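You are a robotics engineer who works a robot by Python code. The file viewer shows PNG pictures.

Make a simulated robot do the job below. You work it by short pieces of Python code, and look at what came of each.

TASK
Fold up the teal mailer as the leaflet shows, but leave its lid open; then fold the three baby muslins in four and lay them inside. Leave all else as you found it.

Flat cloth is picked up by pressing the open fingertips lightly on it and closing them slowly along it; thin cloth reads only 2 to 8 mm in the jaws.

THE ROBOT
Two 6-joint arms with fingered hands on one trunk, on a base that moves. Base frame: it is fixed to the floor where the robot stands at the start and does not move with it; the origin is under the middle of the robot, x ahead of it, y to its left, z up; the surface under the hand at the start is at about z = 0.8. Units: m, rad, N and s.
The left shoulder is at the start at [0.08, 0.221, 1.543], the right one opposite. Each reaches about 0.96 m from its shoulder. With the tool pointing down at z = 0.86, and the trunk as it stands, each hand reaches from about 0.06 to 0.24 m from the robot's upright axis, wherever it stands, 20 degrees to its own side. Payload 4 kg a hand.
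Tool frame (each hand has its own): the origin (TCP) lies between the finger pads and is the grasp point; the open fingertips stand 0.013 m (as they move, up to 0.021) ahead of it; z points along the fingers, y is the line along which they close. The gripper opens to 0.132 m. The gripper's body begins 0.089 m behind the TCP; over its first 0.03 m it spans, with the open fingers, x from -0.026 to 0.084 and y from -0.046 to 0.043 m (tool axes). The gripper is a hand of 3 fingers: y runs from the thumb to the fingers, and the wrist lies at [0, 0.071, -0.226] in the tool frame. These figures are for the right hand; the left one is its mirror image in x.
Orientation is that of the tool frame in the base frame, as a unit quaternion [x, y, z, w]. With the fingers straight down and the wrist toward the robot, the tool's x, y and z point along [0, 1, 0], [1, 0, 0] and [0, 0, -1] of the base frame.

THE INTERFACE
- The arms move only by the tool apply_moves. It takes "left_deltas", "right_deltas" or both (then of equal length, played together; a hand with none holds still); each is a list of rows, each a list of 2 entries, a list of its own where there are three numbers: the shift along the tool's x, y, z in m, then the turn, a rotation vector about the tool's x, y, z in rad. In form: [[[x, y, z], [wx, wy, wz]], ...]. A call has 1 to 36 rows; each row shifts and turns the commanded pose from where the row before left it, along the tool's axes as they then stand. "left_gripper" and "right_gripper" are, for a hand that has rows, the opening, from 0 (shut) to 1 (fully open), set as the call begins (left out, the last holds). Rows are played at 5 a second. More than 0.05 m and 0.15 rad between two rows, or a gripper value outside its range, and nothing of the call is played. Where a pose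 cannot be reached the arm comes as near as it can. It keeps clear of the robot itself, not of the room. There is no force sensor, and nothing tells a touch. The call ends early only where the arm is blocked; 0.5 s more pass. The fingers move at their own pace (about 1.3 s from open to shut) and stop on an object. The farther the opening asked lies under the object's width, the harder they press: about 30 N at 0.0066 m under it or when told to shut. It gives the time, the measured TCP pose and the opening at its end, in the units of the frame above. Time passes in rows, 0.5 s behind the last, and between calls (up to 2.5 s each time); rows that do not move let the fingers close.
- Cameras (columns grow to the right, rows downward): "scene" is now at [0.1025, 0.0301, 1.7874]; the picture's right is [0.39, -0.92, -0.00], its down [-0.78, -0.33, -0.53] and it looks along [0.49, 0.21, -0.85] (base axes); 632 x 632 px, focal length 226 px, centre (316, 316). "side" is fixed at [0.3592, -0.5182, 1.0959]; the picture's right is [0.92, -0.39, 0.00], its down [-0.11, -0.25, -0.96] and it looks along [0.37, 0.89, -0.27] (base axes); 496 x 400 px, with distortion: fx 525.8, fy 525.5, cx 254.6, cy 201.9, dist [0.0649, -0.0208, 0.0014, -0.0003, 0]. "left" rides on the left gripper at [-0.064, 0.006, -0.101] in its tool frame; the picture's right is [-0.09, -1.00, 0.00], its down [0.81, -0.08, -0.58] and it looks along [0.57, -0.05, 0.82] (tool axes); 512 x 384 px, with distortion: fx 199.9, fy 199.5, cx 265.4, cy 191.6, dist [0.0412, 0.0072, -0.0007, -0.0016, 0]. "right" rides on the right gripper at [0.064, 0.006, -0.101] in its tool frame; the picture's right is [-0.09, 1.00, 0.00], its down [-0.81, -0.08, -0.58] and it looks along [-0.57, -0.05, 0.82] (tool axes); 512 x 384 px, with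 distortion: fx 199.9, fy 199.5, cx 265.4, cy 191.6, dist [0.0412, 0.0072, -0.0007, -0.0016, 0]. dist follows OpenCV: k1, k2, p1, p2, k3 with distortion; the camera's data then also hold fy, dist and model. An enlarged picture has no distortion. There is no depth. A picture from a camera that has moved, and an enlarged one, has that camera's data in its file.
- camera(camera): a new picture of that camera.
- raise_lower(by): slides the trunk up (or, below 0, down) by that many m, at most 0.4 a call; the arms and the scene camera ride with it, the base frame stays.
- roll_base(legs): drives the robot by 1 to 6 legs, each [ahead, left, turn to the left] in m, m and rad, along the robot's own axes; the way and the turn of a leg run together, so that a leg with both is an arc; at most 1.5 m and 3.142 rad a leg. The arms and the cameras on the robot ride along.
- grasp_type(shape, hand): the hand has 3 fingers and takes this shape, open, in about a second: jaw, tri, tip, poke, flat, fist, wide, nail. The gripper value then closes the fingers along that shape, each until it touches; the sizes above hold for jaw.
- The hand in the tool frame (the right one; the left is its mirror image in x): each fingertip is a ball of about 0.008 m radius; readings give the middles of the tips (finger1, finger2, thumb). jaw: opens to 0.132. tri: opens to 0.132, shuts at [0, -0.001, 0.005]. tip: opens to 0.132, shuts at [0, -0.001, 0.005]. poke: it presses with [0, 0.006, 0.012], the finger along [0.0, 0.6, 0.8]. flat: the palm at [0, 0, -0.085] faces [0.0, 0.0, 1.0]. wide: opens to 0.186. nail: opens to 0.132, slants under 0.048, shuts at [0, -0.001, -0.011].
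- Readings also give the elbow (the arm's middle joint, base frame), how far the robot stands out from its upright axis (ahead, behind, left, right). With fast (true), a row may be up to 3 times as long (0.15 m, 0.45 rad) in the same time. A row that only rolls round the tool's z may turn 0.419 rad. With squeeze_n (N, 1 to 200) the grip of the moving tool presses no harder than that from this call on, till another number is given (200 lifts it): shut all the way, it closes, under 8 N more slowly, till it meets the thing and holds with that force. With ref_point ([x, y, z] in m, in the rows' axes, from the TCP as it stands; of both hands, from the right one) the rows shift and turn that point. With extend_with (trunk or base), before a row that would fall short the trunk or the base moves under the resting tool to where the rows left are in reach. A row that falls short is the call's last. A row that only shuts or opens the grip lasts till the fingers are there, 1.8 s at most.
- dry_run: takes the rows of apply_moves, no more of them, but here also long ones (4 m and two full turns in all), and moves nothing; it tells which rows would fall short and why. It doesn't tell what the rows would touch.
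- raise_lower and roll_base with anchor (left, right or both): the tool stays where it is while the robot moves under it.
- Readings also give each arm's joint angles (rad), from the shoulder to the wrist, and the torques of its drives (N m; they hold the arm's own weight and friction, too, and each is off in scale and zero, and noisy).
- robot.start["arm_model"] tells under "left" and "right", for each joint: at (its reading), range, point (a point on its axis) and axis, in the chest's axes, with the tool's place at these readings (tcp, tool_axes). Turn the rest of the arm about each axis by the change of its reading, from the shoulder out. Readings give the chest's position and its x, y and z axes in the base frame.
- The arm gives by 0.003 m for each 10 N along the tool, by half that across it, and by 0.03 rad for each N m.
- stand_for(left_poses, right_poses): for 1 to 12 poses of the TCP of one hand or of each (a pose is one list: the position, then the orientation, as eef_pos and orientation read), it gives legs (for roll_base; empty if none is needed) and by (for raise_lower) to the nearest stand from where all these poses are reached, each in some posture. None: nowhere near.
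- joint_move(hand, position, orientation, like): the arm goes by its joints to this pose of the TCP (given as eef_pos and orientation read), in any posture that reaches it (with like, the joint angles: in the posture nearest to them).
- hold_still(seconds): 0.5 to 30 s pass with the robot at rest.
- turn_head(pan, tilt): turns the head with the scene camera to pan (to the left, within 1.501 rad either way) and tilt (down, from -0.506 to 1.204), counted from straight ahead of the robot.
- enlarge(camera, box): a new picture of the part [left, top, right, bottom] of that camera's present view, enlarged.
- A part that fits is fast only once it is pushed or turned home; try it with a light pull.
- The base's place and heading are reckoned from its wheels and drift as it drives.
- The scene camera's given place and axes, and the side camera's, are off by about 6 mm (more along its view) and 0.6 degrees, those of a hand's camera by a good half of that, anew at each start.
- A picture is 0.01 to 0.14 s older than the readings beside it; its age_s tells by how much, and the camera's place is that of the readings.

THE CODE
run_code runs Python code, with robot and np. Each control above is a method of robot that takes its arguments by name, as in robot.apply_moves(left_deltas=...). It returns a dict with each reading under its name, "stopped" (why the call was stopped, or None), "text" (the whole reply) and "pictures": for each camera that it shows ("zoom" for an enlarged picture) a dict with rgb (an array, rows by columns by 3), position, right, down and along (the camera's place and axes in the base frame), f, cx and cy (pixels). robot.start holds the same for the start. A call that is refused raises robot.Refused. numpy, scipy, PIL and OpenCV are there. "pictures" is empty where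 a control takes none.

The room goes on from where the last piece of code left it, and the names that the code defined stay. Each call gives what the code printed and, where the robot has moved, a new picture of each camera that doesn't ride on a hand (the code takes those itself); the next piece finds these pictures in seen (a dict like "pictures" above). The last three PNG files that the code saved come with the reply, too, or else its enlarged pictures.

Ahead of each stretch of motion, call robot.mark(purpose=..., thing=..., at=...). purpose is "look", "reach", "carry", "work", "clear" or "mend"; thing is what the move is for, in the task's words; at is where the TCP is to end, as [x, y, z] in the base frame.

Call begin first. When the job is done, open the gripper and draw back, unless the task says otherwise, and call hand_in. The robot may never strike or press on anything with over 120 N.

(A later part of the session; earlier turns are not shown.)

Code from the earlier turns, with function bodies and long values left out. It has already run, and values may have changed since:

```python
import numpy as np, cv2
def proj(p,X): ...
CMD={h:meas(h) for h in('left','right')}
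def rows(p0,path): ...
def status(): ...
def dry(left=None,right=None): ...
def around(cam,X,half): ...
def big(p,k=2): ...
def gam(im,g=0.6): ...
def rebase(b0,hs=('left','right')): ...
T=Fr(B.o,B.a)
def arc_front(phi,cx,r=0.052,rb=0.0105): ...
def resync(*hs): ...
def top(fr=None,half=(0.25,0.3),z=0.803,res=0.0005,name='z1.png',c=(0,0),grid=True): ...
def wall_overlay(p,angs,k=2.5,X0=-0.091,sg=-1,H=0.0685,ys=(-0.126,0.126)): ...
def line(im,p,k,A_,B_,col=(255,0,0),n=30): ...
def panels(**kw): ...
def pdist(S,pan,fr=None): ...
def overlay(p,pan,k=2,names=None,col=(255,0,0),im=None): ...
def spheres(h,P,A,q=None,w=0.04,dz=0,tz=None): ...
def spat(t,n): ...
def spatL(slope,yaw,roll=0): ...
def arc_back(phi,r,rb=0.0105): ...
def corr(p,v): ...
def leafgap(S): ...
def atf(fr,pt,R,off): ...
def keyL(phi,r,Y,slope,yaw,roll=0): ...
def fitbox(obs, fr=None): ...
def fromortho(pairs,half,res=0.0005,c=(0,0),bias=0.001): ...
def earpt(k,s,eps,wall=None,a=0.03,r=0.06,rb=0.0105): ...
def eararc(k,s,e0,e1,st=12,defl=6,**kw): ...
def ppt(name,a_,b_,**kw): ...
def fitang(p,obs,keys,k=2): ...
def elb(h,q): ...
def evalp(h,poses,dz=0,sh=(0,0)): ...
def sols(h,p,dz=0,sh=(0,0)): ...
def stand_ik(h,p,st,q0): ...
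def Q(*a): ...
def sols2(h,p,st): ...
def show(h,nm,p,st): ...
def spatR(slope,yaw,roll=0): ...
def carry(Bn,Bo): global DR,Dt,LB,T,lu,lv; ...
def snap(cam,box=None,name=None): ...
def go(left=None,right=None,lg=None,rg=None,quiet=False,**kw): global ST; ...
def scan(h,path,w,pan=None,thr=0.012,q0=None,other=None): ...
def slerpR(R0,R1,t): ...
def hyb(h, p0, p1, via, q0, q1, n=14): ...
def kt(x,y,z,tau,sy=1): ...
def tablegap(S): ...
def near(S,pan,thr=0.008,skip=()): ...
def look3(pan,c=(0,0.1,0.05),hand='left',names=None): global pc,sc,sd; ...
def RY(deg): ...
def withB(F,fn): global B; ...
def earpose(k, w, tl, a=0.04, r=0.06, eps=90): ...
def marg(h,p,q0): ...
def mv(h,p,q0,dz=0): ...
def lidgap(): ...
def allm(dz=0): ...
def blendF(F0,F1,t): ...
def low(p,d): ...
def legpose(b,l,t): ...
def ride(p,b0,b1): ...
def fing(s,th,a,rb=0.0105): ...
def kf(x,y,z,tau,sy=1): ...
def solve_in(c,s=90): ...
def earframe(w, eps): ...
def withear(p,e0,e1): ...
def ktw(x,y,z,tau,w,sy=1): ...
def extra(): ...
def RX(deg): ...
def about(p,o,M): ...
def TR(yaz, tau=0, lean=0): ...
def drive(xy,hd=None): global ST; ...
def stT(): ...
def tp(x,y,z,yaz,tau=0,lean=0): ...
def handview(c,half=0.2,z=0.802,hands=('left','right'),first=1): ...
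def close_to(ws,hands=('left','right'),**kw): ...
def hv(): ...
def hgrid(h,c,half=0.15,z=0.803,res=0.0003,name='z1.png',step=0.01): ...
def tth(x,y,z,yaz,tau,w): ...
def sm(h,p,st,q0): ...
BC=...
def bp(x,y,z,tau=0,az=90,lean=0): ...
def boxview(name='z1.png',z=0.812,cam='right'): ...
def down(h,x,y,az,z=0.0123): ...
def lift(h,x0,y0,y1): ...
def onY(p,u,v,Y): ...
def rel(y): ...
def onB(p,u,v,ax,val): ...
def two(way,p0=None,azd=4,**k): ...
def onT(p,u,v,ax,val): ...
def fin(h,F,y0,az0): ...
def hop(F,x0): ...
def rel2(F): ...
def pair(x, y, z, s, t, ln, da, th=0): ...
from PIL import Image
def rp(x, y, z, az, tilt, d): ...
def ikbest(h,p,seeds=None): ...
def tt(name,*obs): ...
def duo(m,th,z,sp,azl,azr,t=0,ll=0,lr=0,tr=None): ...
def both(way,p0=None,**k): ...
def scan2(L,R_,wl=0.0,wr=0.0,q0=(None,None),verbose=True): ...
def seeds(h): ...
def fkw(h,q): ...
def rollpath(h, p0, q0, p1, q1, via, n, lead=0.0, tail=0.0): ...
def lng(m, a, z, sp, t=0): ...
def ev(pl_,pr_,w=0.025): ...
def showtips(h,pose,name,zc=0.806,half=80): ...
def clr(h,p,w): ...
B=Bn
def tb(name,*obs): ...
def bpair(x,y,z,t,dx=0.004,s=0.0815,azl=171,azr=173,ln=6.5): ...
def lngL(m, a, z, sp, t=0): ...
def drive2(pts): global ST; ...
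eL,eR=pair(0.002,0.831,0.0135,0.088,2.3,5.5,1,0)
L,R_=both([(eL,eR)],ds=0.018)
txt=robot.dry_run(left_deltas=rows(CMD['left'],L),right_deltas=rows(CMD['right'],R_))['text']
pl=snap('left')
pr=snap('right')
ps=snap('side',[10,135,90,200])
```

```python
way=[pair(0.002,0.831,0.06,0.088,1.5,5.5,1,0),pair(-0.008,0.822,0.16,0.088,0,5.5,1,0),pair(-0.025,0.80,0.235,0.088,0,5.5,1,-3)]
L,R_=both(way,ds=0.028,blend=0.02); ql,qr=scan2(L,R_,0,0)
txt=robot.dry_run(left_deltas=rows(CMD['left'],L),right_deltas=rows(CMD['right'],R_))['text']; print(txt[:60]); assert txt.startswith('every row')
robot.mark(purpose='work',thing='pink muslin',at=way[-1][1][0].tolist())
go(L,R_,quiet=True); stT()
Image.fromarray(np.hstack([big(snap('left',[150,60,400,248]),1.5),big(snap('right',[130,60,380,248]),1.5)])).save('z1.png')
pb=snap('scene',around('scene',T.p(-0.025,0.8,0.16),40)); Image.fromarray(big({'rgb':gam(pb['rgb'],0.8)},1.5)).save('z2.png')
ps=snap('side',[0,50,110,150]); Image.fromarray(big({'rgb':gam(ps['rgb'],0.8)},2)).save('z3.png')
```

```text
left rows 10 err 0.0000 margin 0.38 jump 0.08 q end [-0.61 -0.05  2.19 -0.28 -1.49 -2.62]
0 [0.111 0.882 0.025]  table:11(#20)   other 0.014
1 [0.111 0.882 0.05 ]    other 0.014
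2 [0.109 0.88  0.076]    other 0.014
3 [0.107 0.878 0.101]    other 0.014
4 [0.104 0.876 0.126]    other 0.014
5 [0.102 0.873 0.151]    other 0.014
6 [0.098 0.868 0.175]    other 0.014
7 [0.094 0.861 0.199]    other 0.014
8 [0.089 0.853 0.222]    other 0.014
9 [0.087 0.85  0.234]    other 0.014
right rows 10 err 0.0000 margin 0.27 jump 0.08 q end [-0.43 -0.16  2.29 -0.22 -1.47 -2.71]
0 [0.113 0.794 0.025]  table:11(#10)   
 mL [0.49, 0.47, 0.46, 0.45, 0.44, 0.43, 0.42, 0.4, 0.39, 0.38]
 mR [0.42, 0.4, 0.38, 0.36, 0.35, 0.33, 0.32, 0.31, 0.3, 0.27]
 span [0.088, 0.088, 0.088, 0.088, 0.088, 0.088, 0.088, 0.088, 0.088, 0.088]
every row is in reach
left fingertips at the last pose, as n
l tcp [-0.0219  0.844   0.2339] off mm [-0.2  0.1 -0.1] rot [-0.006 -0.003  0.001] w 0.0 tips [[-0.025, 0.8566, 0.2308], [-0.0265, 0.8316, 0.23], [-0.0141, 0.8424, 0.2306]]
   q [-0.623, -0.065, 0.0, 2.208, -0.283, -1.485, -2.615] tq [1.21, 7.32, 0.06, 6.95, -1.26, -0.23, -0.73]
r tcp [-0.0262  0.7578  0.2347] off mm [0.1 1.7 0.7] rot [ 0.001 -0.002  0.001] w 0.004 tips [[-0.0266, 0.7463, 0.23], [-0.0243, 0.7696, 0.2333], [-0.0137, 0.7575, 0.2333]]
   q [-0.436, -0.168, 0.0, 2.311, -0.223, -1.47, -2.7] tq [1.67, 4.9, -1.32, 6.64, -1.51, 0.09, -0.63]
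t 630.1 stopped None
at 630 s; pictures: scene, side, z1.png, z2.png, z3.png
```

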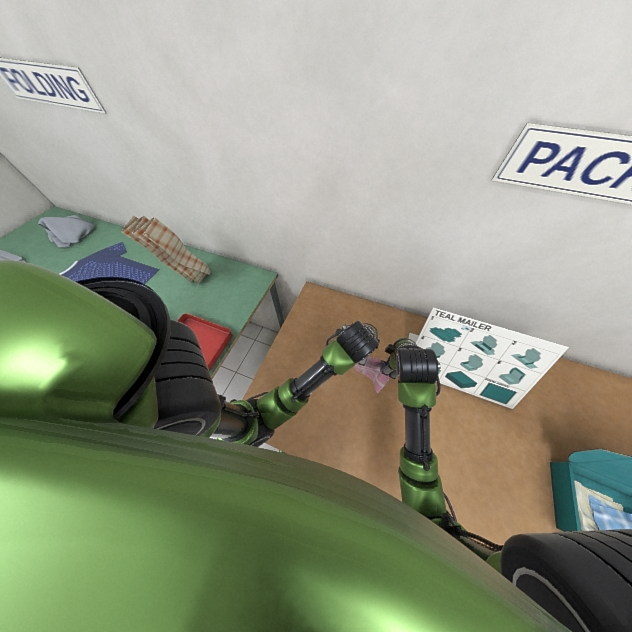

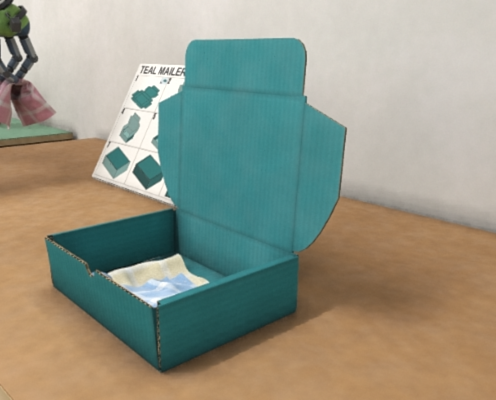

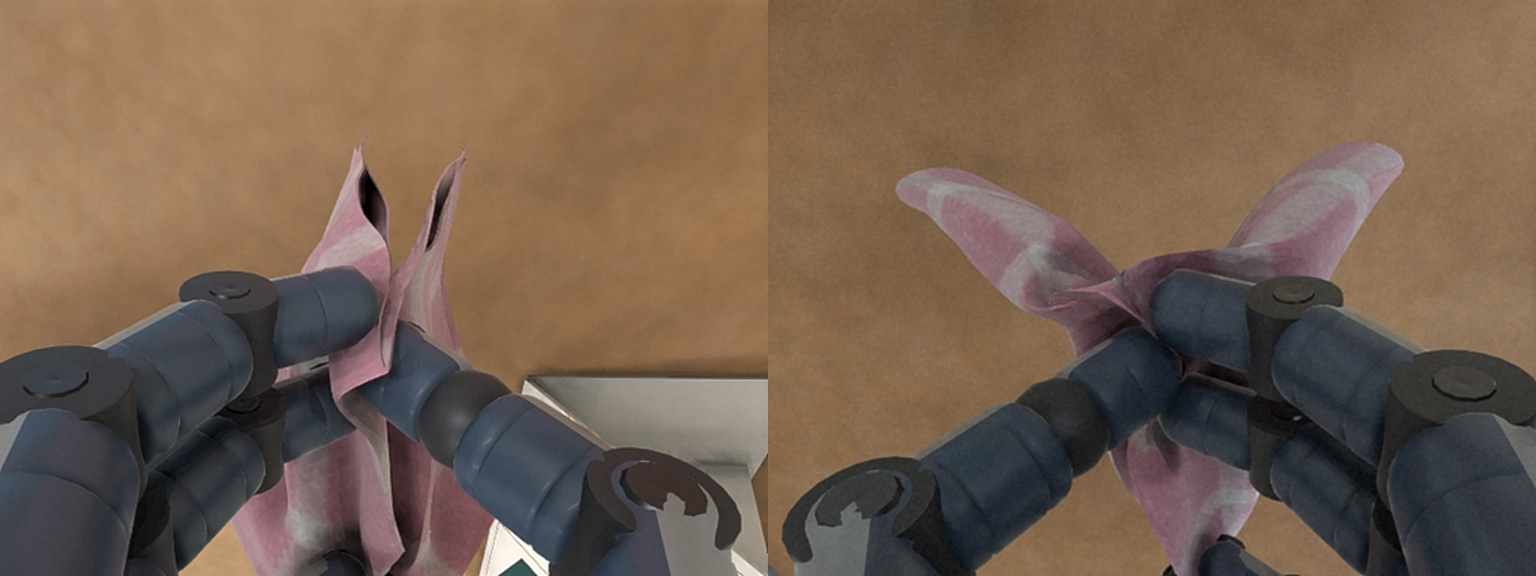

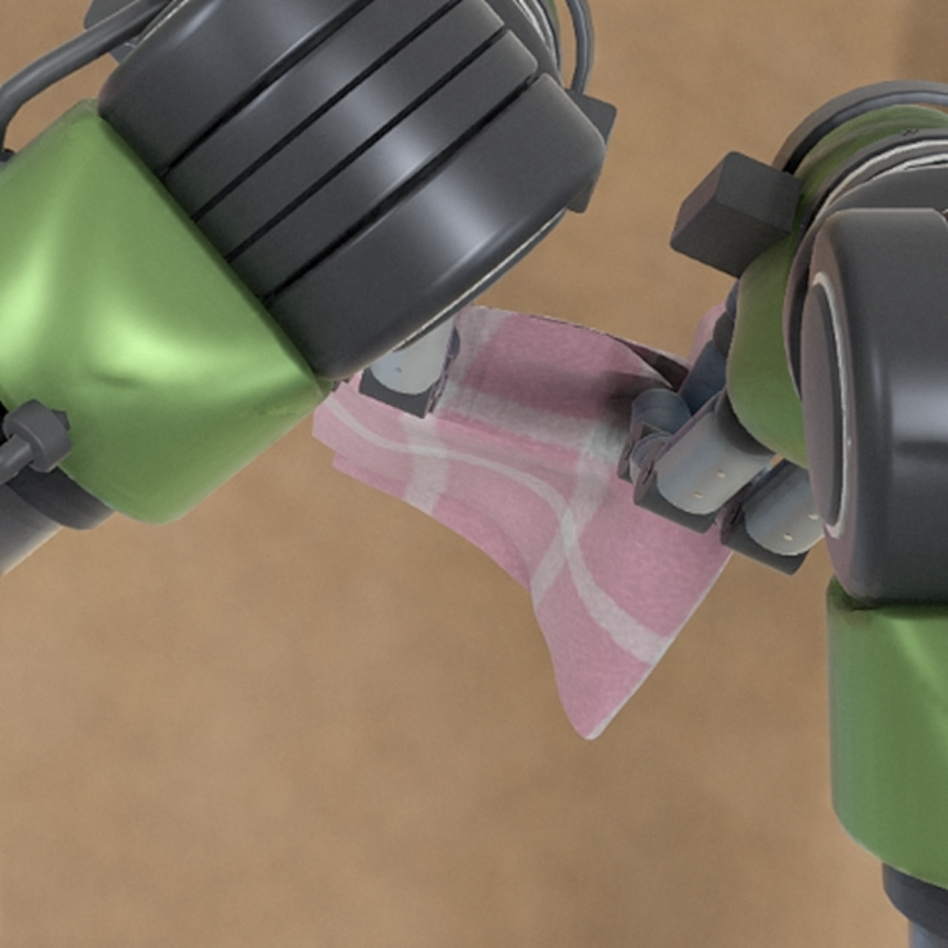

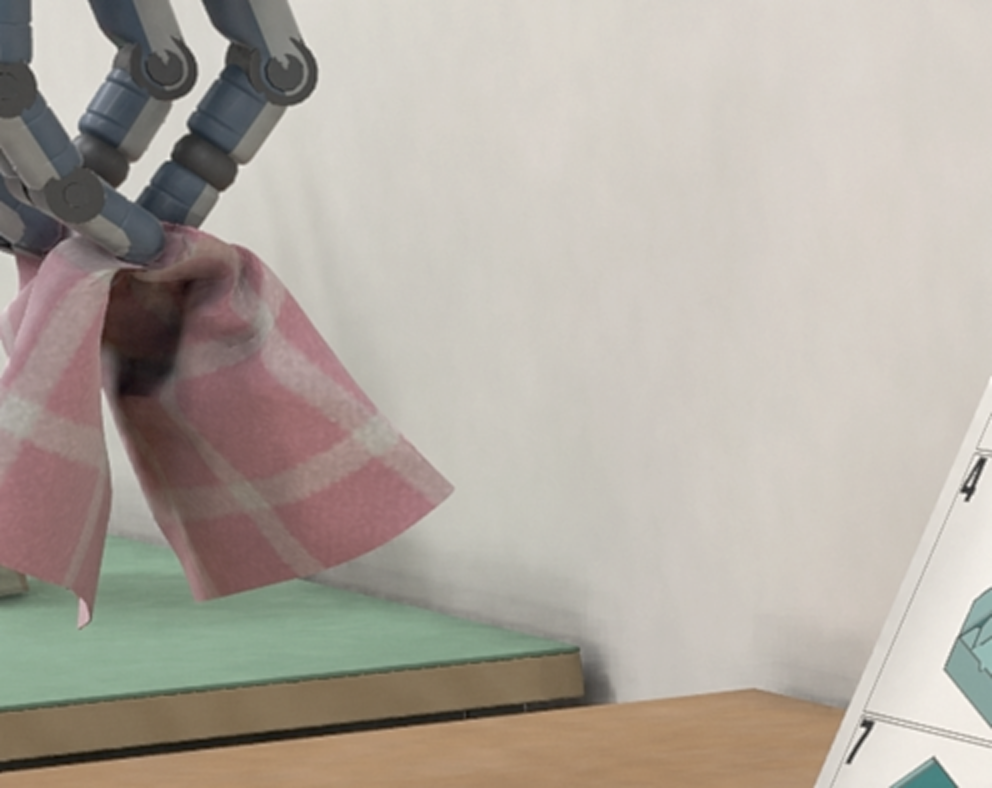

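```python
import inspect
status()
```

```text
left tcp [0.0869 0.85   0.2339] off mm [-0.2  0.1 -0.1] rot [-0.006 -0.004  0.001] w 0.0
   tips [[0.0834, 0.8625, 0.2308], [0.0827, 0.8375, 0.23], [0.0947, 0.8486, 0.2306]] tool [[-0.0126, 0.004, 0.0018], [0.0122, 0.0037, 0.0052], [0.0007, -0.0079, 0.0034]]
   q [-0.623, -0.065, 0.0, 2.208, -0.283, -1.485, -2.615] tq [1.21, 7.32, 0.06, 6.95, -1.26, -0.23, -0.73]
right tcp [0.085  0.7637 0.2347] off mm [0.  1.7 0.7] rot [ 0.001 -0.001  0.001] w 0.004
   tips [[0.0849, 0.7522, 0.23], [0.0865, 0.7756, 0.2333], [0.0975, 0.7638, 0.2333]] tool [[0.0119, 0.0, 0.0036], [-0.0117, -0.0015, 0.0025], [0.0, -0.0125, 0.0014]]
   q [-0.436, -0.168, 0.0, 2.311, -0.223, -1.47, -2.7] tq [1.67, 4.9, -1.32, 6.64, -1.51, 0.09, -0.63]
t 630.1 stopped None chest [-0.0743, 0.7742, 1.4821] [-0.0757, 0.775, 0.347]
at 630 s; pictures: none, as the robot has not moved
```

```python
ps=snap('scene',around('scene',T.p(-0.025,0.80,0.17),45)); Image.fromarray(ps['rgb']).save('z3.png')
pl=snap('left'); pr=snap('right')
Image.fromarray(big(pl,2)).save('z1.png'); Image.fromarray(big(pr,2)).save('z2.png')
print(T.inv(pl['position']),T.inv(pr['position']),T.inv(ps['position']))
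```

```text
[-0.0228  0.9185  0.3278] [-0.0345  0.6845  0.3288] [-0.3355  0.8698  0.9268]
at 630 s; pictures: z3.png, z1.png, z2.png
```

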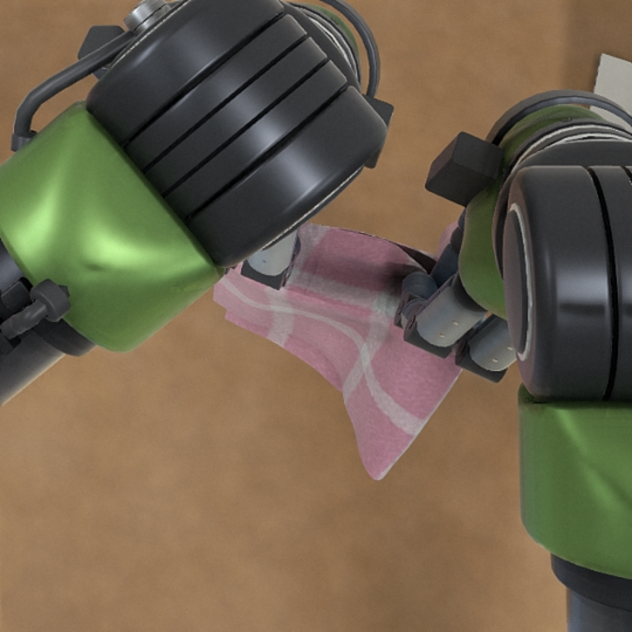

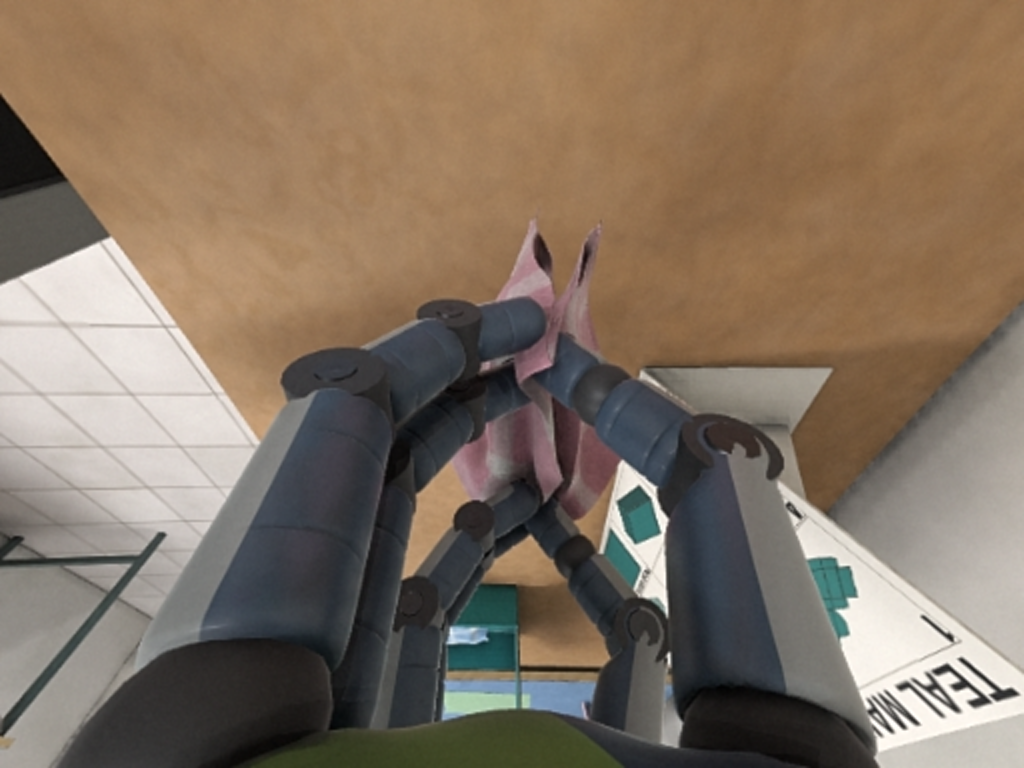

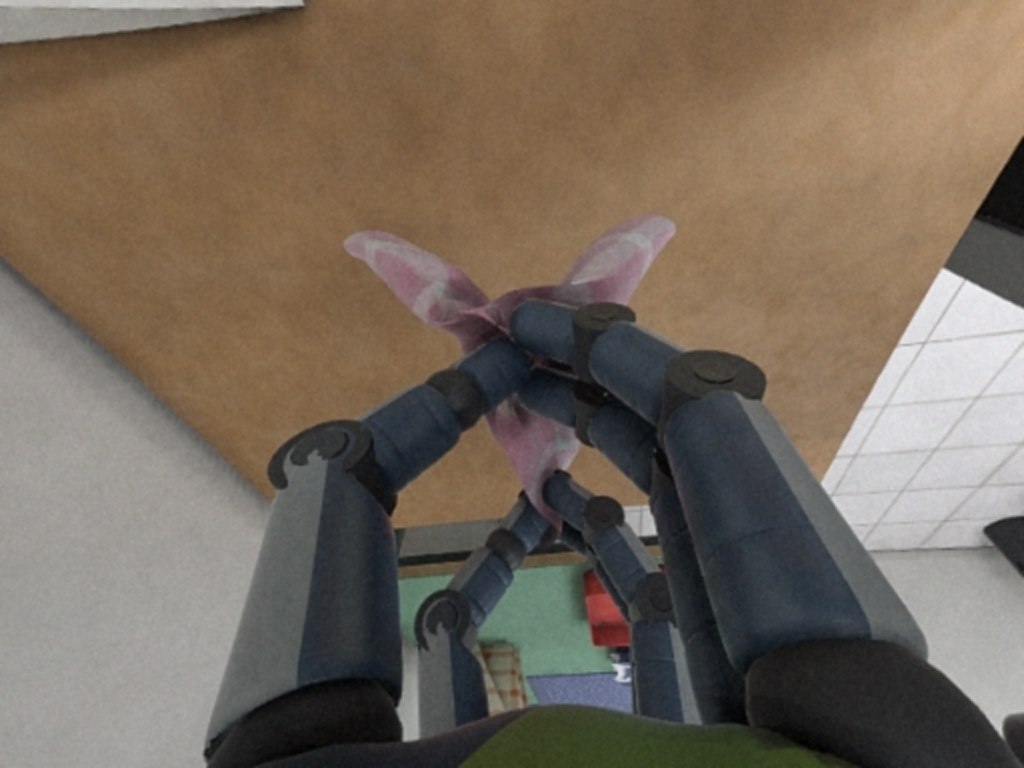

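```python
tt('near right',(ps,378,478),(pr,674/2,226/2))
tt('near left',(ps,215,298),(pl,533/2,219/2))
tt('near left2',(ps,226,318),(pl,533/2,219/2))
# far right: ray at 0.125 from pinch
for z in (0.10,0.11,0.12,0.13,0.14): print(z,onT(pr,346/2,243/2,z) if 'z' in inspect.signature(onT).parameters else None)
```

```text
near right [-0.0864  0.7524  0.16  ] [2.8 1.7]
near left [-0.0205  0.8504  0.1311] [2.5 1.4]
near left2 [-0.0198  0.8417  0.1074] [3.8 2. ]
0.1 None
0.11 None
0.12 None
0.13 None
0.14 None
at 630 s; pictures: none, as the robot has not moved
```

```python
robot.mark(purpose='carry',thing='pink muslin',at=[float(v) for v in T.p(-0.19,0.04,0.235)])
drive((-0.60,0.08),-0.008)
status()
ps=snap('scene',around('scene',B.p(0,0,0.08),70)); Image.fromarray(ps['rgb']).save('z3.png')
pl=snap('left'); pr=snap('right')
Image.fromarray(big(pl,2)).save('z1.png'); Image.fromarray(big(pr,2)).save('z2.png')
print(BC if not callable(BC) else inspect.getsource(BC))
```

```text
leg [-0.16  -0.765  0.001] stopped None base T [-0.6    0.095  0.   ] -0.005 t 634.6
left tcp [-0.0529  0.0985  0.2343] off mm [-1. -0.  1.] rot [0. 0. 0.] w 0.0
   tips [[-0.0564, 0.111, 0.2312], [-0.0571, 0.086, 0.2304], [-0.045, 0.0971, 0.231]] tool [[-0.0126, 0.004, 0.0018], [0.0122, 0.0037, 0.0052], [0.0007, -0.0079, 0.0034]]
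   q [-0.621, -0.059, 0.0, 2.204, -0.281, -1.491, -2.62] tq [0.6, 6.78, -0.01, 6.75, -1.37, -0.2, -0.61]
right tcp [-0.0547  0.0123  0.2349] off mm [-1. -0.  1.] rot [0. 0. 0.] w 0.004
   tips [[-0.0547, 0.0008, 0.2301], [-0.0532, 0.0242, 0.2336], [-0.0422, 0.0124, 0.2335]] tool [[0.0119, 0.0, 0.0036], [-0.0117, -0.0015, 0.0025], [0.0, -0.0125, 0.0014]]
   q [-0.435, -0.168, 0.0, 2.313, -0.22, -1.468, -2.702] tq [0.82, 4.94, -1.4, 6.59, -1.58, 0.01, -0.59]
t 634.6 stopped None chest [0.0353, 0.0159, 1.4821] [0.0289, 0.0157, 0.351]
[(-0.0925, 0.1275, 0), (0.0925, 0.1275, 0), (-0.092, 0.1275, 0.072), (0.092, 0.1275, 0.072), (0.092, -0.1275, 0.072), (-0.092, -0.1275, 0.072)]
at 635 s; pictures: scene, side, z3.png, z1.png, z2.png
```

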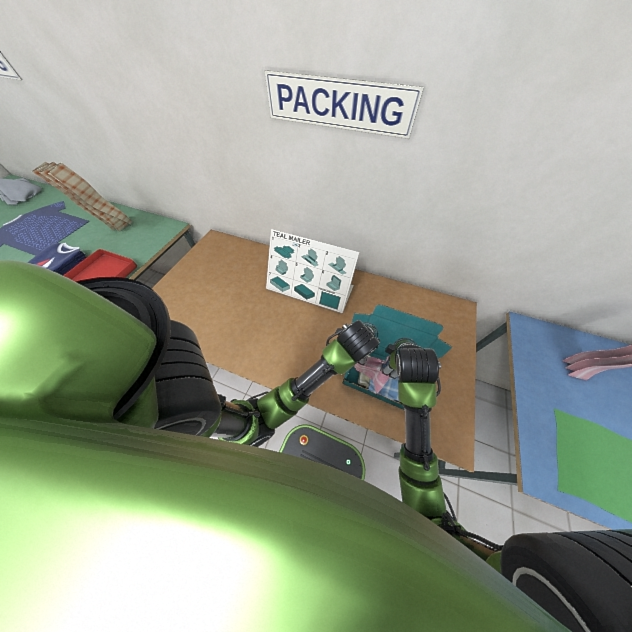

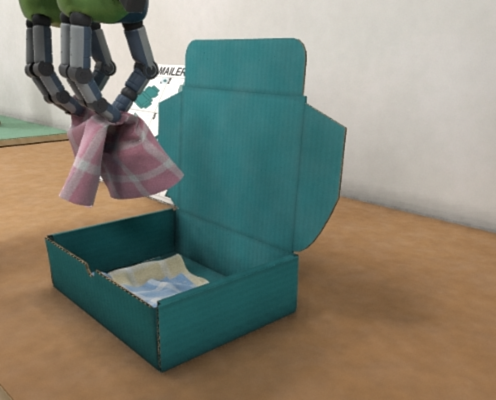

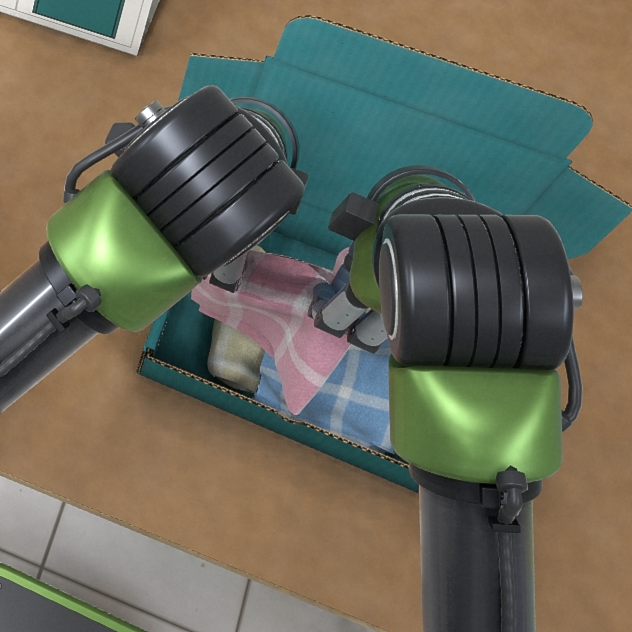

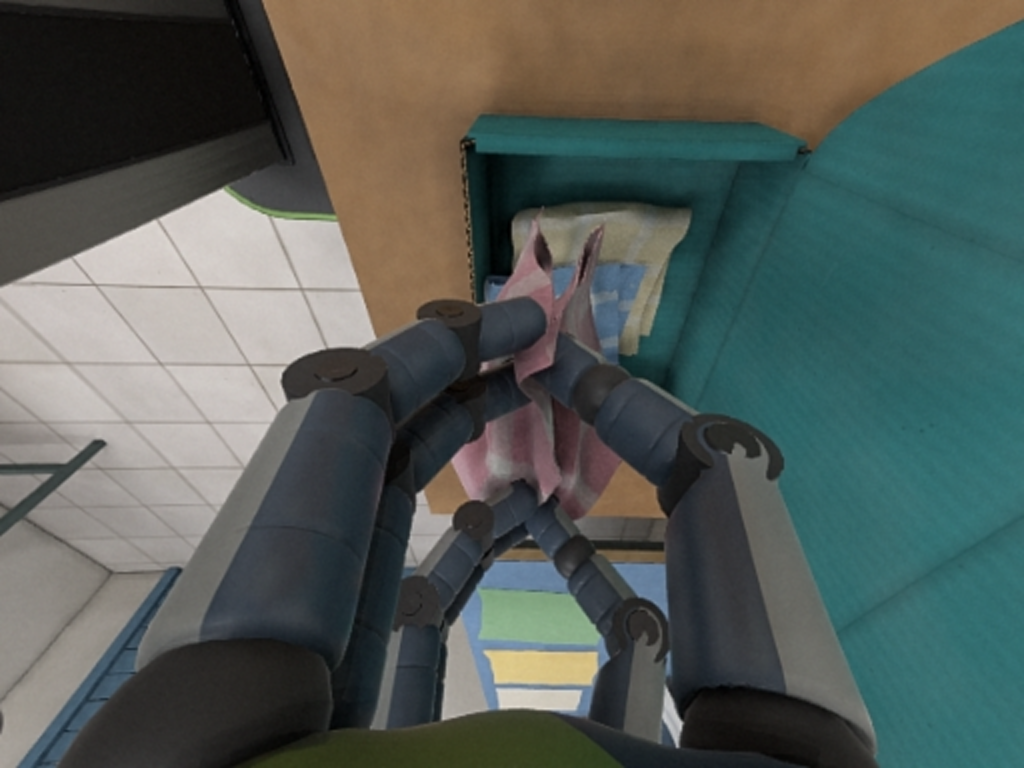

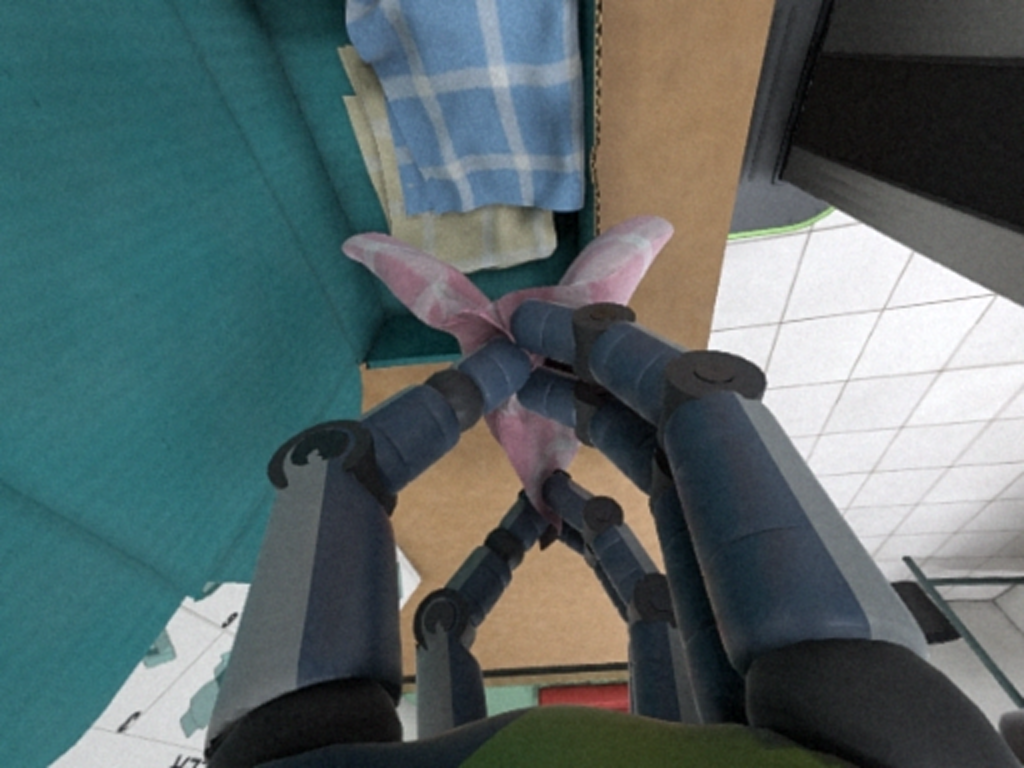

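```python
for nm,p,k in (('L',pl,2),('R',pr,2),('S',ps,1)):
    print(nm,[np.round(np.array(proj(p,B.p(c)))*k).tolist() for c in BC])
Bn=fitbox([(pl,BC[2],np.array([462,140])/2),(pl,BC[3],np.array([809,148])/2),(pr,BC[3],np.array([362,364])/2)])
Bs=fitbox([(ps,BC[2],np.array([143,350])),(ps,BC[0],np.array([139,374]))])
pz=snap('side',[20,60,320,380]); Image.fromarray(pz['rgb']).save('z1.png')
```

```text
L [[477.0, 114.0], [747.0, 129.0], [464.0, 135.0], [798.0, 153.0], [667.0, 450.0], [479.0, 441.0]]
R [[581.0, 302.0], [385.0, 318.0], [590.0, 348.0], [361.0, 365.0], [62.0, -221.0], [600.0, -278.0]]
S [[131.0, 380.0], [199.0, 208.0], [140.0, 355.0], [210.0, 176.0], [489.0, 285.0], [444.0, 489.0]]
shift [0.0048 0.0005 0.0264] res [ 2.5 -0.2 -2.9 -0.5 -0.6  2. ]
shift [-0.0059  0.2604  1.9815] res [ 1.8 -0.1 -2.   0.1]
at 635 s; pictures: z1.png
```

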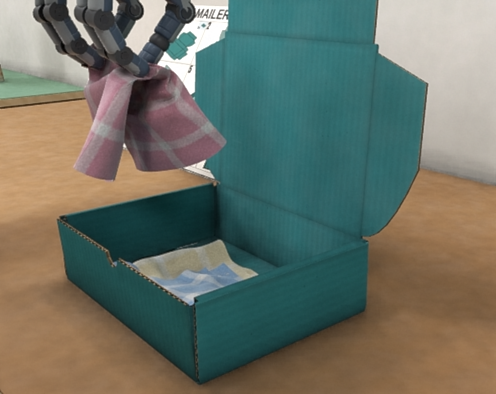

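```python
pz2=snap('side',[50,95,200,215]); Image.fromarray(pz2['rgb']).save('z1.png')
tb('near right',(ps,295,415),(pr,672/2,226/2),(pz,75,171))
tb('far right',(pr,343/2,246/2),(pz,227,146))
tb('near left',(pl,541/2,208/2),(ps,193,293))
def pk(x,y,z,t,dx=0.002): return bpair(x,y,z,t,dx,s=0.0865,azl=175,azr=177,ln=5.5)
for x,z,t in [(0.0,0.2,-20),(0.03,0.17,-30),(0.045,0.155,-32),(0.05,0.14,-32),(0.05,0.125,-32),(0.04,0.115,-32),(0.012,0.10,-26),(-0.018,0.082,-16),(-0.038,0.069,-10),(-0.05,0.083,-12)]:
    L,R=pk(x,0.035,z,t); print(x,z,t,clr('left',L,0.0),clr('right',R,0.004))
for h in('left','right'): print(h,(B.R.T@CMD[h][1]).round(3))
print((B.R.T@pk(0,0,0,0)[0][1]).round(3),(B.R.T@pk(0,0,0,0)[1][1]).round(3))
```

```text
near right [-0.118   0.0078  0.1521] [8. 1. 8.]
far right [0.0288 0.0041 0.1488] [0.5 0.4]
near left [-0.0473  0.1078  0.1289] [3.6 4. ]
0.0 0.2 -20 (0.07247493680067785, 'lid') (0.06962334922495562, 'lid')
0.03 0.17 -30 (0.04888041892424595, 'lid') (0.04623627685639993, 'lid')
0.045 0.155 -32 (0.03446588583723511, 'lid') (0.03186758608024534, 'lid')
0.05 0.14 -32 (0.028177576205561584, 'lid') (0.0255792764485717, 'lid')
0.05 0.125 -32 (0.026870240064346705, 'lid') (0.024271940307356826, 'lid')
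0.04 0.115 -32 (0.034127415665683496, 'vL') (0.03336232986079776, 'lid')
0.012 0.1 -26 (0.024431951072532494, 'vL') (0.05435588131119851, 'lid')
-0.018 0.082 -16 (0.01783086040914773, 'vL') (0.03248287019829488, 'f')
-0.038 0.069 -10 (0.01488485696005744, 'vL') (0.015530206530731264, 'f')
-0.05 0.083 -12 (0.01845465950897286, 'vL') (0.01741698505886164, 'f')
left [[-0.038 -0.999 -0.005]
 [-0.994  0.038 -0.103]
 [ 0.103  0.001 -0.995]]
right [[ 0.001 -1.     0.002]
 [-0.995 -0.001  0.1  ]
 [-0.1   -0.002 -0.995]]
[[-0.087 -0.996 -0.008]
 [-0.992  0.087 -0.095]
 [ 0.096  0.    -0.995]] [[-0.052 -0.999  0.005]
 [-0.994  0.052  0.096]
 [-0.096  0.    -0.995]]
at 635 s; pictures: z1.png
```

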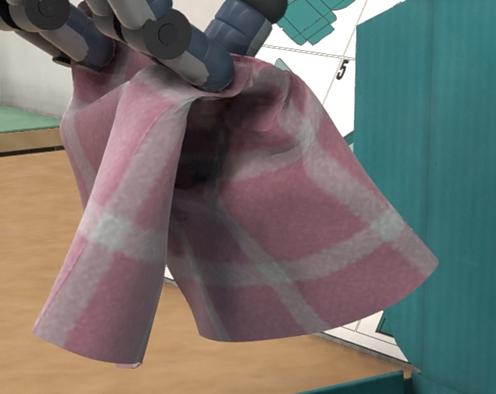

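```python
def pk(x,y,z,tl,tr,dx=0.0,dz=0.0,s=0.0865):
    return bp(x-dx/2,y+s/2,z+dz/2,tl,176.5,5.7),bp(x+dx/2,y-s/2,z-dz/2,tr,178.5,-5.7)
way=[pk(0.005,0.036,0.172,-8,-10),pk(0.042,0.034,0.162,-20,-28)]
L,R=both(way,ds=0.025,da=0.09)
print(len(L),min(clr('left',p,0.0) for p in L),min(clr('right',p,0.004) for p in R))
dry(L,R)
way2=way+[pk(0.046,0.034,0.135,-22,-34),pk(0.035,0.034,0.12,-22,-34),pk(0.008,0.034,0.105,-20,-28),pk(-0.02,0.034,0.088,-14,-18),pk(-0.04,0.034,0.074,-10,-10)]
L2,R2=both(way2,ds=0.04,da=0.13); print(len(L2)); dry(L2,R2)
```

```text
8 (0.026353878854629746, 'lid') (0.032601094504083585, 'lid')
every row is in reach
left fingertips at the last pose, as now bent (base frame): [[0.511, 0.183, 0.957], [0.517, 0.159, 0.958], [0.525, 0.174, 0.963]]
right fingertips at the last pose, as now bent (base frame): [[0.55, 0.081, 0.957], [0.542, 0.103, 0.961], [0.554, 0.095, 0.967]]
10
every row is in reach
left fingertips at the last pose, as now bent (base frame): [[0.433, 0.156, 0.87], [0.439, 0.133, 0.87], [0.447, 0.148, 0.873]]
right fingertips at the last pose, as now bent (base frame): [[0.471, 0.054, 0.869], [0.464, 0.077, 0.873], [0.478, 0.068, 0.875]]
at 635 s; pictures: scene, side
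```

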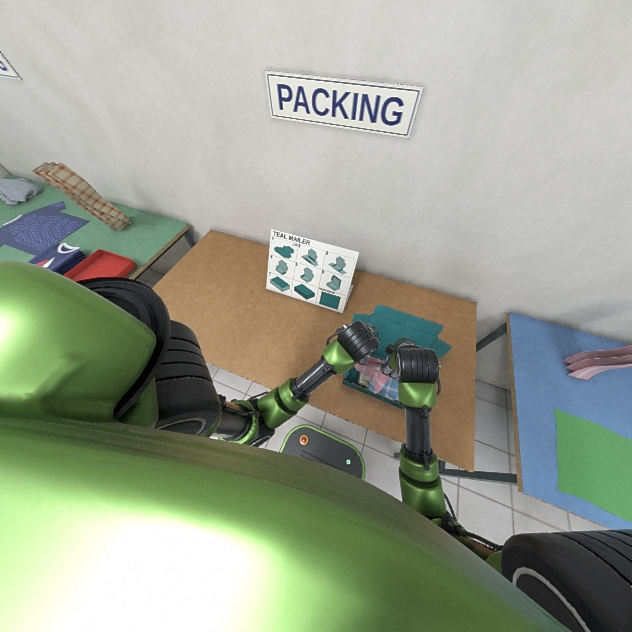

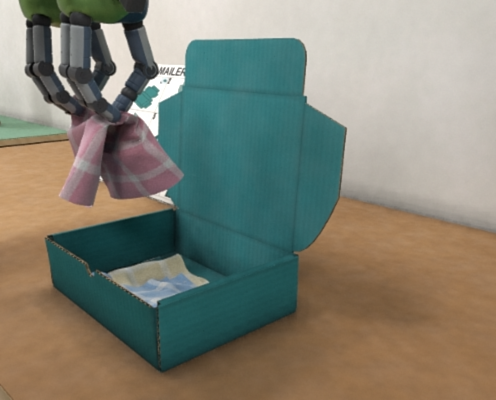

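```python
robot.mark(purpose='carry',thing='pink muslin',at=[float(v) for v in B.p(0.042,0.034,0.162)])
go(L,R)
pz=snap('side',[110,140,290,284]); Image.fromarray(pz['rgb']).save('z3.png')
pl=snap('left'); pr=snap('right')
Image.fromarray(big(pl,2)).save('z1.png'); Image.fromarray(big(pr,2)).save('z2.png')
```

```text
left tcp [0.0419 0.0751 0.1625] off mm [-1.1 -2.2  1.5] rot [ 0.001  0.    -0.003] w 0.0
   tips [[0.04, 0.0876, 0.1583], [0.0393, 0.0624, 0.1579], [0.0504, 0.0735, 0.1621]] tool [[-0.0126, 0.004, 0.0018], [0.0124, 0.0033, 0.0049], [0.0007, -0.0079, 0.0034]]
   q [-0.621, -0.072, 0.0, 1.883, -0.511, -0.873, -2.456] tq [0.69, 7.78, -0.08, 7.46, -1.03, 0.34, -0.37]
right tcp [ 0.0413 -0.0093  0.1621] off mm [-1.7 -0.1  1.1] rot [0.001 0.002 0.005] w 0.0037
   tips [[0.0433, -0.0208, 0.1579], [0.0435, 0.0026, 0.1616], [0.053, -0.0094, 0.1667]] tool [[0.0119, 0.0, 0.0036], [-0.0117, -0.0015, 0.0025], [0.0, -0.0125, 0.0014]]
   q [-0.382, -0.283, 0.0, 2.011, -0.559, -0.637, -2.447] tq [0.88, 4.49, -1.38, 7.38, -1.03, 0.46, -0.37]
t 636.7 stopped None chest [0.0353, 0.0142, 1.4821] [0.0288, 0.0157, 0.349]
at 637 s; pictures: scene, side, z3.png, z1.png, z2.png
```

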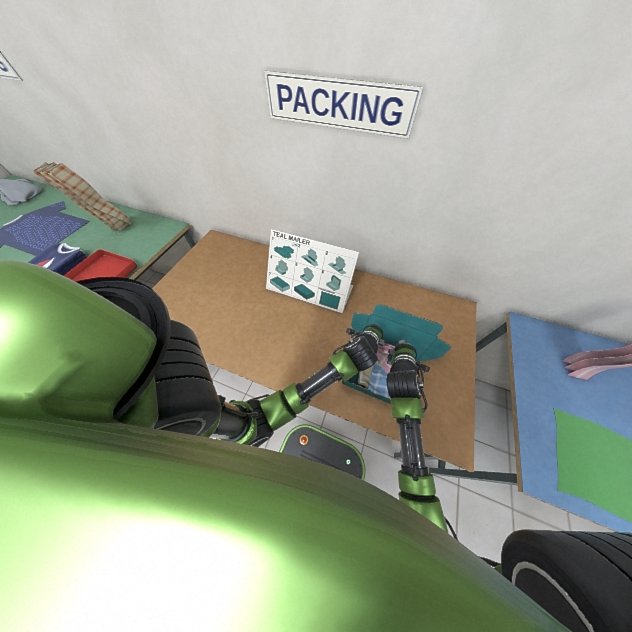

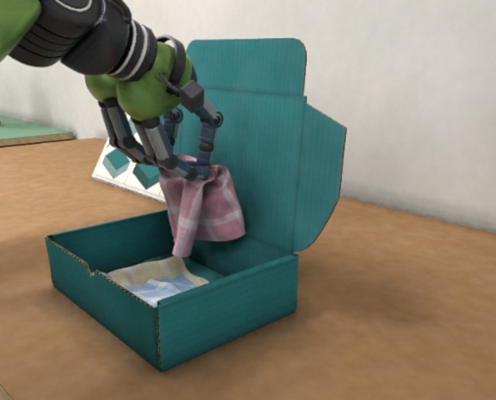

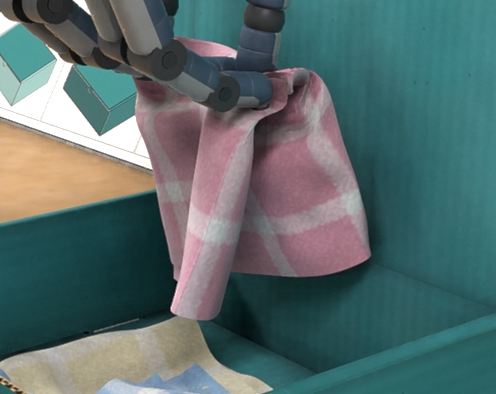

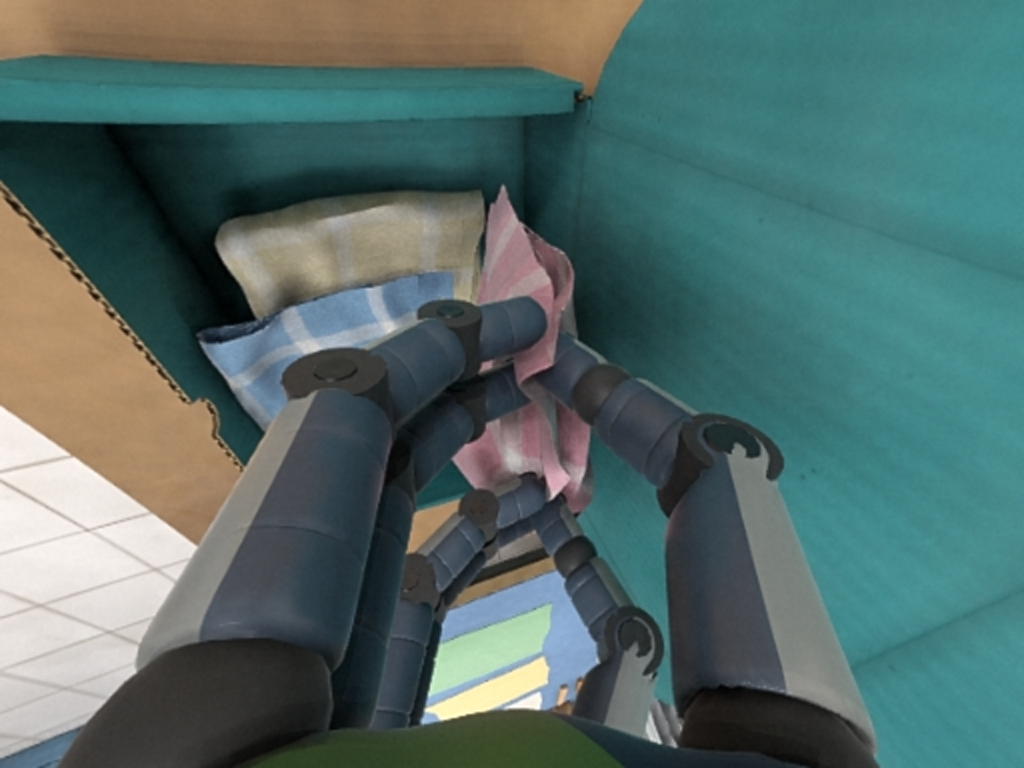

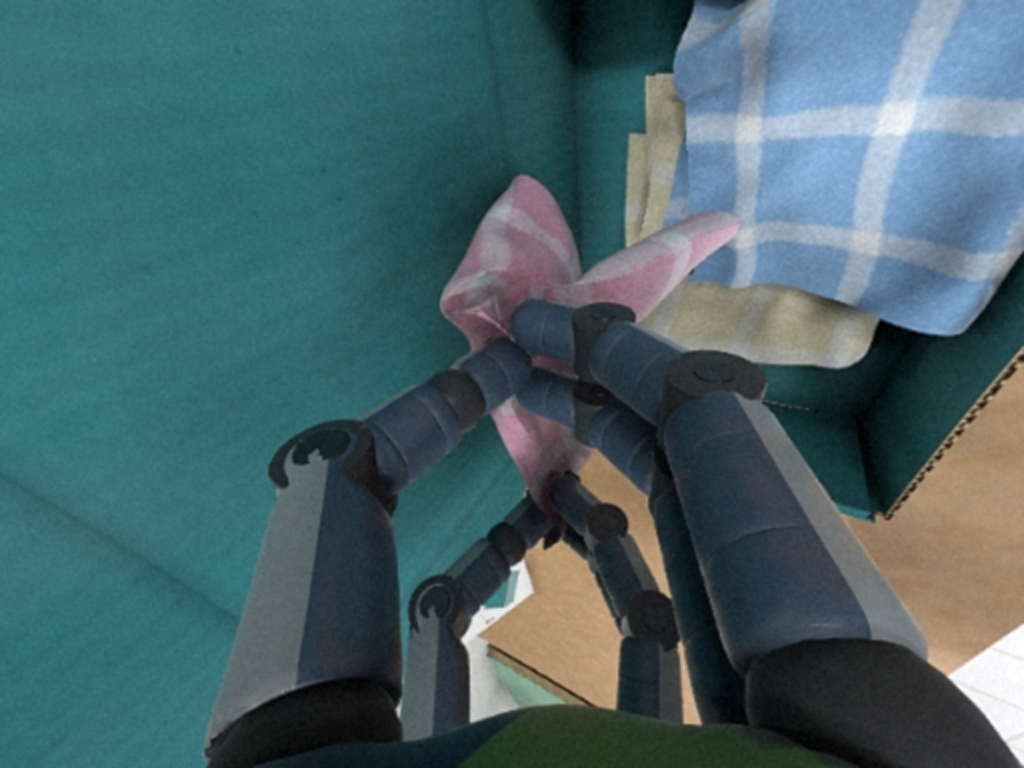

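```python
tb('near right',(pr,739/2,224/2),(pz,173,313))
tb('far right',(pr,522/2,176/2),(pz,370,258))
ps=snap('scene',around('scene',B.p(0.03,0.03,0.08),35)); Image.fromarray(ps['rgb']).save('z1.png')
tb('near left?',(pl,503/2,186/2),(pz,173,268))
tb('blue far-left',(pl,452/2,273/2),(pr,690/2,280/2))
tb('yellow far-left',(pl,481/2,191/2),(pz,194,319))
```

```text
near right [-0.0029 -0.0158  0.0627] [2.7 4.9]
far right [ 0.0902 -0.0373  0.072 ] [1.3 2.4]
near left? [0.0686 0.0896 0.0385] [2.7 4.9]
blue far-left [0.0318 0.0336 0.0142] [10.1 11.1]
yellow far-left [0.0676 0.0775 0.0115] [1.7 3.5]
at 637 s; pictures: z1.png
```

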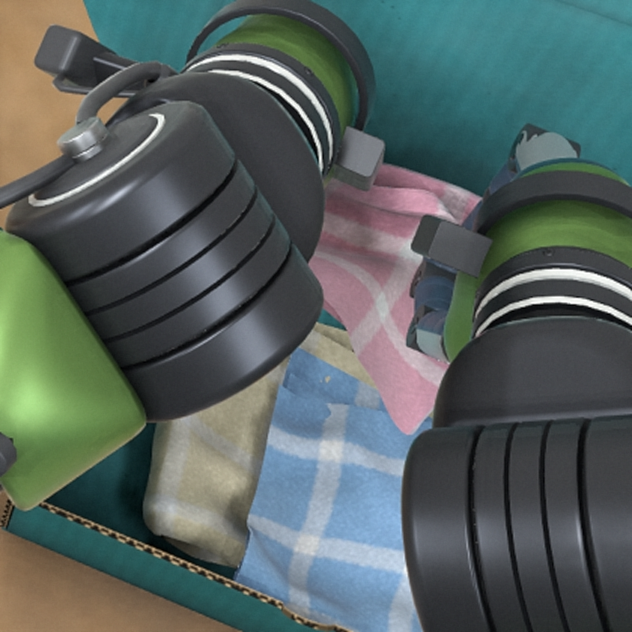

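```python
way=[pk(0.05,0.034,0.146,-23,-38,dx=0.014),pk(0.049,0.034,0.127,-24,-40,dx=0.014),pk(0.018,0.034,0.118,-24,-38,dx=0.006),pk(-0.006,0.034,0.107,-22,-31,dx=0.0)]
L,R=both(way,ds=0.02,da=0.08,blend=0.012)
print(len(L),min(clr('left',p,0.0) for p in L),min(clr('right',p,0.004) for p in R))
for a,b in zip(L,R): print(B.inv(a[0]).round(3),B.inv(b[0]).round(3))
dry(L,R)
try: scan2(L,R)
except Exception as e: print(e)
```

```text
8 (0.026395040096757298, 'lid') (0.023837566090808983, 'lid')
[0.043 0.077 0.158] [ 0.046 -0.009  0.158]
[0.044 0.077 0.151] [ 0.052 -0.009  0.151]
[0.044 0.077 0.141] [ 0.057 -0.009  0.141]
[0.039 0.077 0.126] [ 0.051 -0.009  0.126]
[0.026 0.077 0.12 ] [ 0.035 -0.009  0.12 ]
[0.013 0.077 0.115] [ 0.018 -0.009  0.115]
[0.001 0.077 0.109] [ 0.003 -0.009  0.109]
[-0.005  0.077  0.106] [-0.005 -0.009  0.106]
every row is in reach
left fingertips at the last pose, as now bent (base frame): [[0.466, 0.167, 0.902], [0.473, 0.144, 0.903], [0.479, 0.159, 0.908]]
right fingertips at the last pose, as now bent (base frame): [[0.504, 0.066, 0.903], [0.496, 0.088, 0.906], [0.509, 0.079, 0.912]]
left rows 8 err 0.0000 margin 0.56 jump 0.07 q end [-0.7  -0.19  1.81 -0.72 -0.74 -2.19]
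0 [0.043 0.077 0.158]    other 0.019
1 [0.044 0.077 0.151]    other 0.019
2 [0.044 0.077 0.141]    other 0.021
3 [0.039 0.077 0.126]    other 0.022
4 [0.026 0.077 0.12 ]    other 0.022
5 [0.013 0.077 0.115]    other 0.021
6 [0.001 0.077 0.109]    other 0.020
7 [-0.005  0.077  0.106]    other 0.019
right rows 8 err 0.0000 margin 0.59 jump 0.25 q end [-0.48 -0.39  1.9  -0.99 -0.51 -1.97]
 mL [0.56, 0.59, 0.64, 0.71, 0.75, 0.76, 0.75, 0.75]
 mR [0.59, 0.64, 0.7, 0.75, 0.74, 0.71, 0.68, 0.67]
 span [0.087, 0.087, 0.088, 0.087, 0.087, 0.087, 0.087, 0.087]
at 637 s; pictures: scene, side
```

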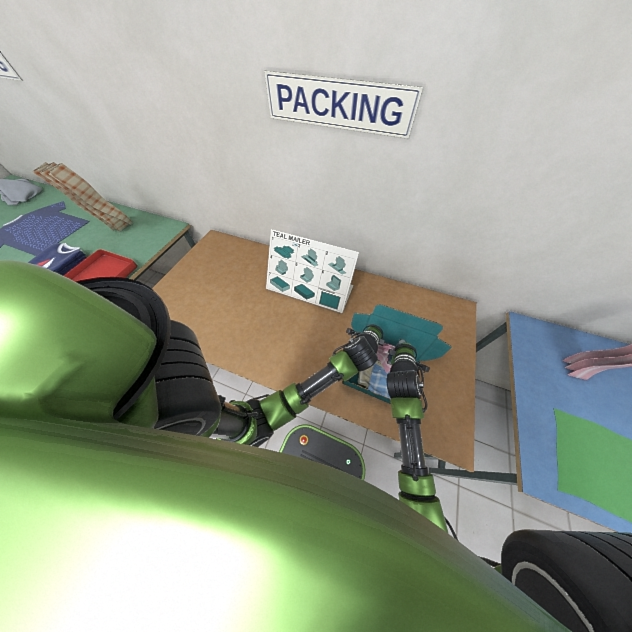

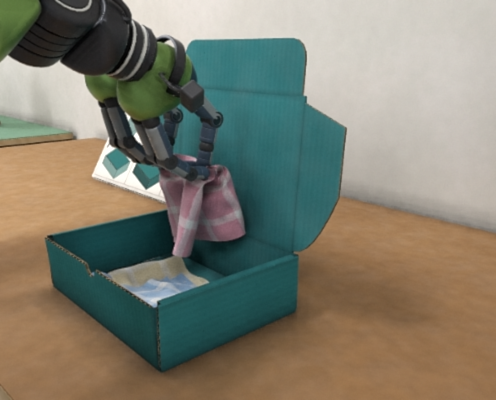

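```python
robot.mark(purpose='carry',thing='pink muslin',at=[float(v) for v in B.p(-0.006,0.034,0.107)])
go(L,R)
pz=snap('side',[110,170,290,314]); Image.fromarray(pz['rgb']).save('z3.png')
pl=snap('left'); pr=snap('right')
Image.fromarray(big(pl,2)).save('z1.png'); Image.fromarray(big(pr,2)).save('z2.png')
```

```text
left tcp [-0.0064  0.0757  0.1071] off mm [-1.4 -1.5  1.1] rot [ 0.001 -0.003 -0.004] w 0.0
   tips [[-0.0082, 0.0882, 0.1028], [-0.0089, 0.063, 0.1025], [0.002, 0.0741, 0.107]] tool [[-0.0126, 0.004, 0.0018], [0.0124, 0.0033, 0.0049], [0.0007, -0.0079, 0.0034]]
   q [-0.719, -0.195, 0.0, 1.826, -0.737, -0.752, -2.182] tq [0.23, 5.6, 0.13, 7.52, -0.76, 0.02, -0.43]
right tcp [-0.0063 -0.0088  0.1067] off mm [-1.3  0.4  0.7] rot [0.001 0.001 0.008] w 0.0037
   tips [[-0.0041, -0.0203, 0.1026], [-0.0042, 0.0031, 0.1064], [0.0051, -0.0089, 0.1119]] tool [[0.0119, 0.0, 0.0036], [-0.0117, -0.0015, 0.0025], [0.0, -0.0125, 0.0014]]
   q [-0.48, -0.407, 0.0, 1.913, -0.99, -0.506, -1.972] tq [0.73, 2.84, -1.31, 7.49, -0.73, -0.19, -0.35]
t 639.2 stopped None chest [0.0348, 0.0141, 1.4821] [0.0289, 0.0157, 0.351]
at 639 s; pictures: scene, side, z3.png, z1.png, z2.png
```

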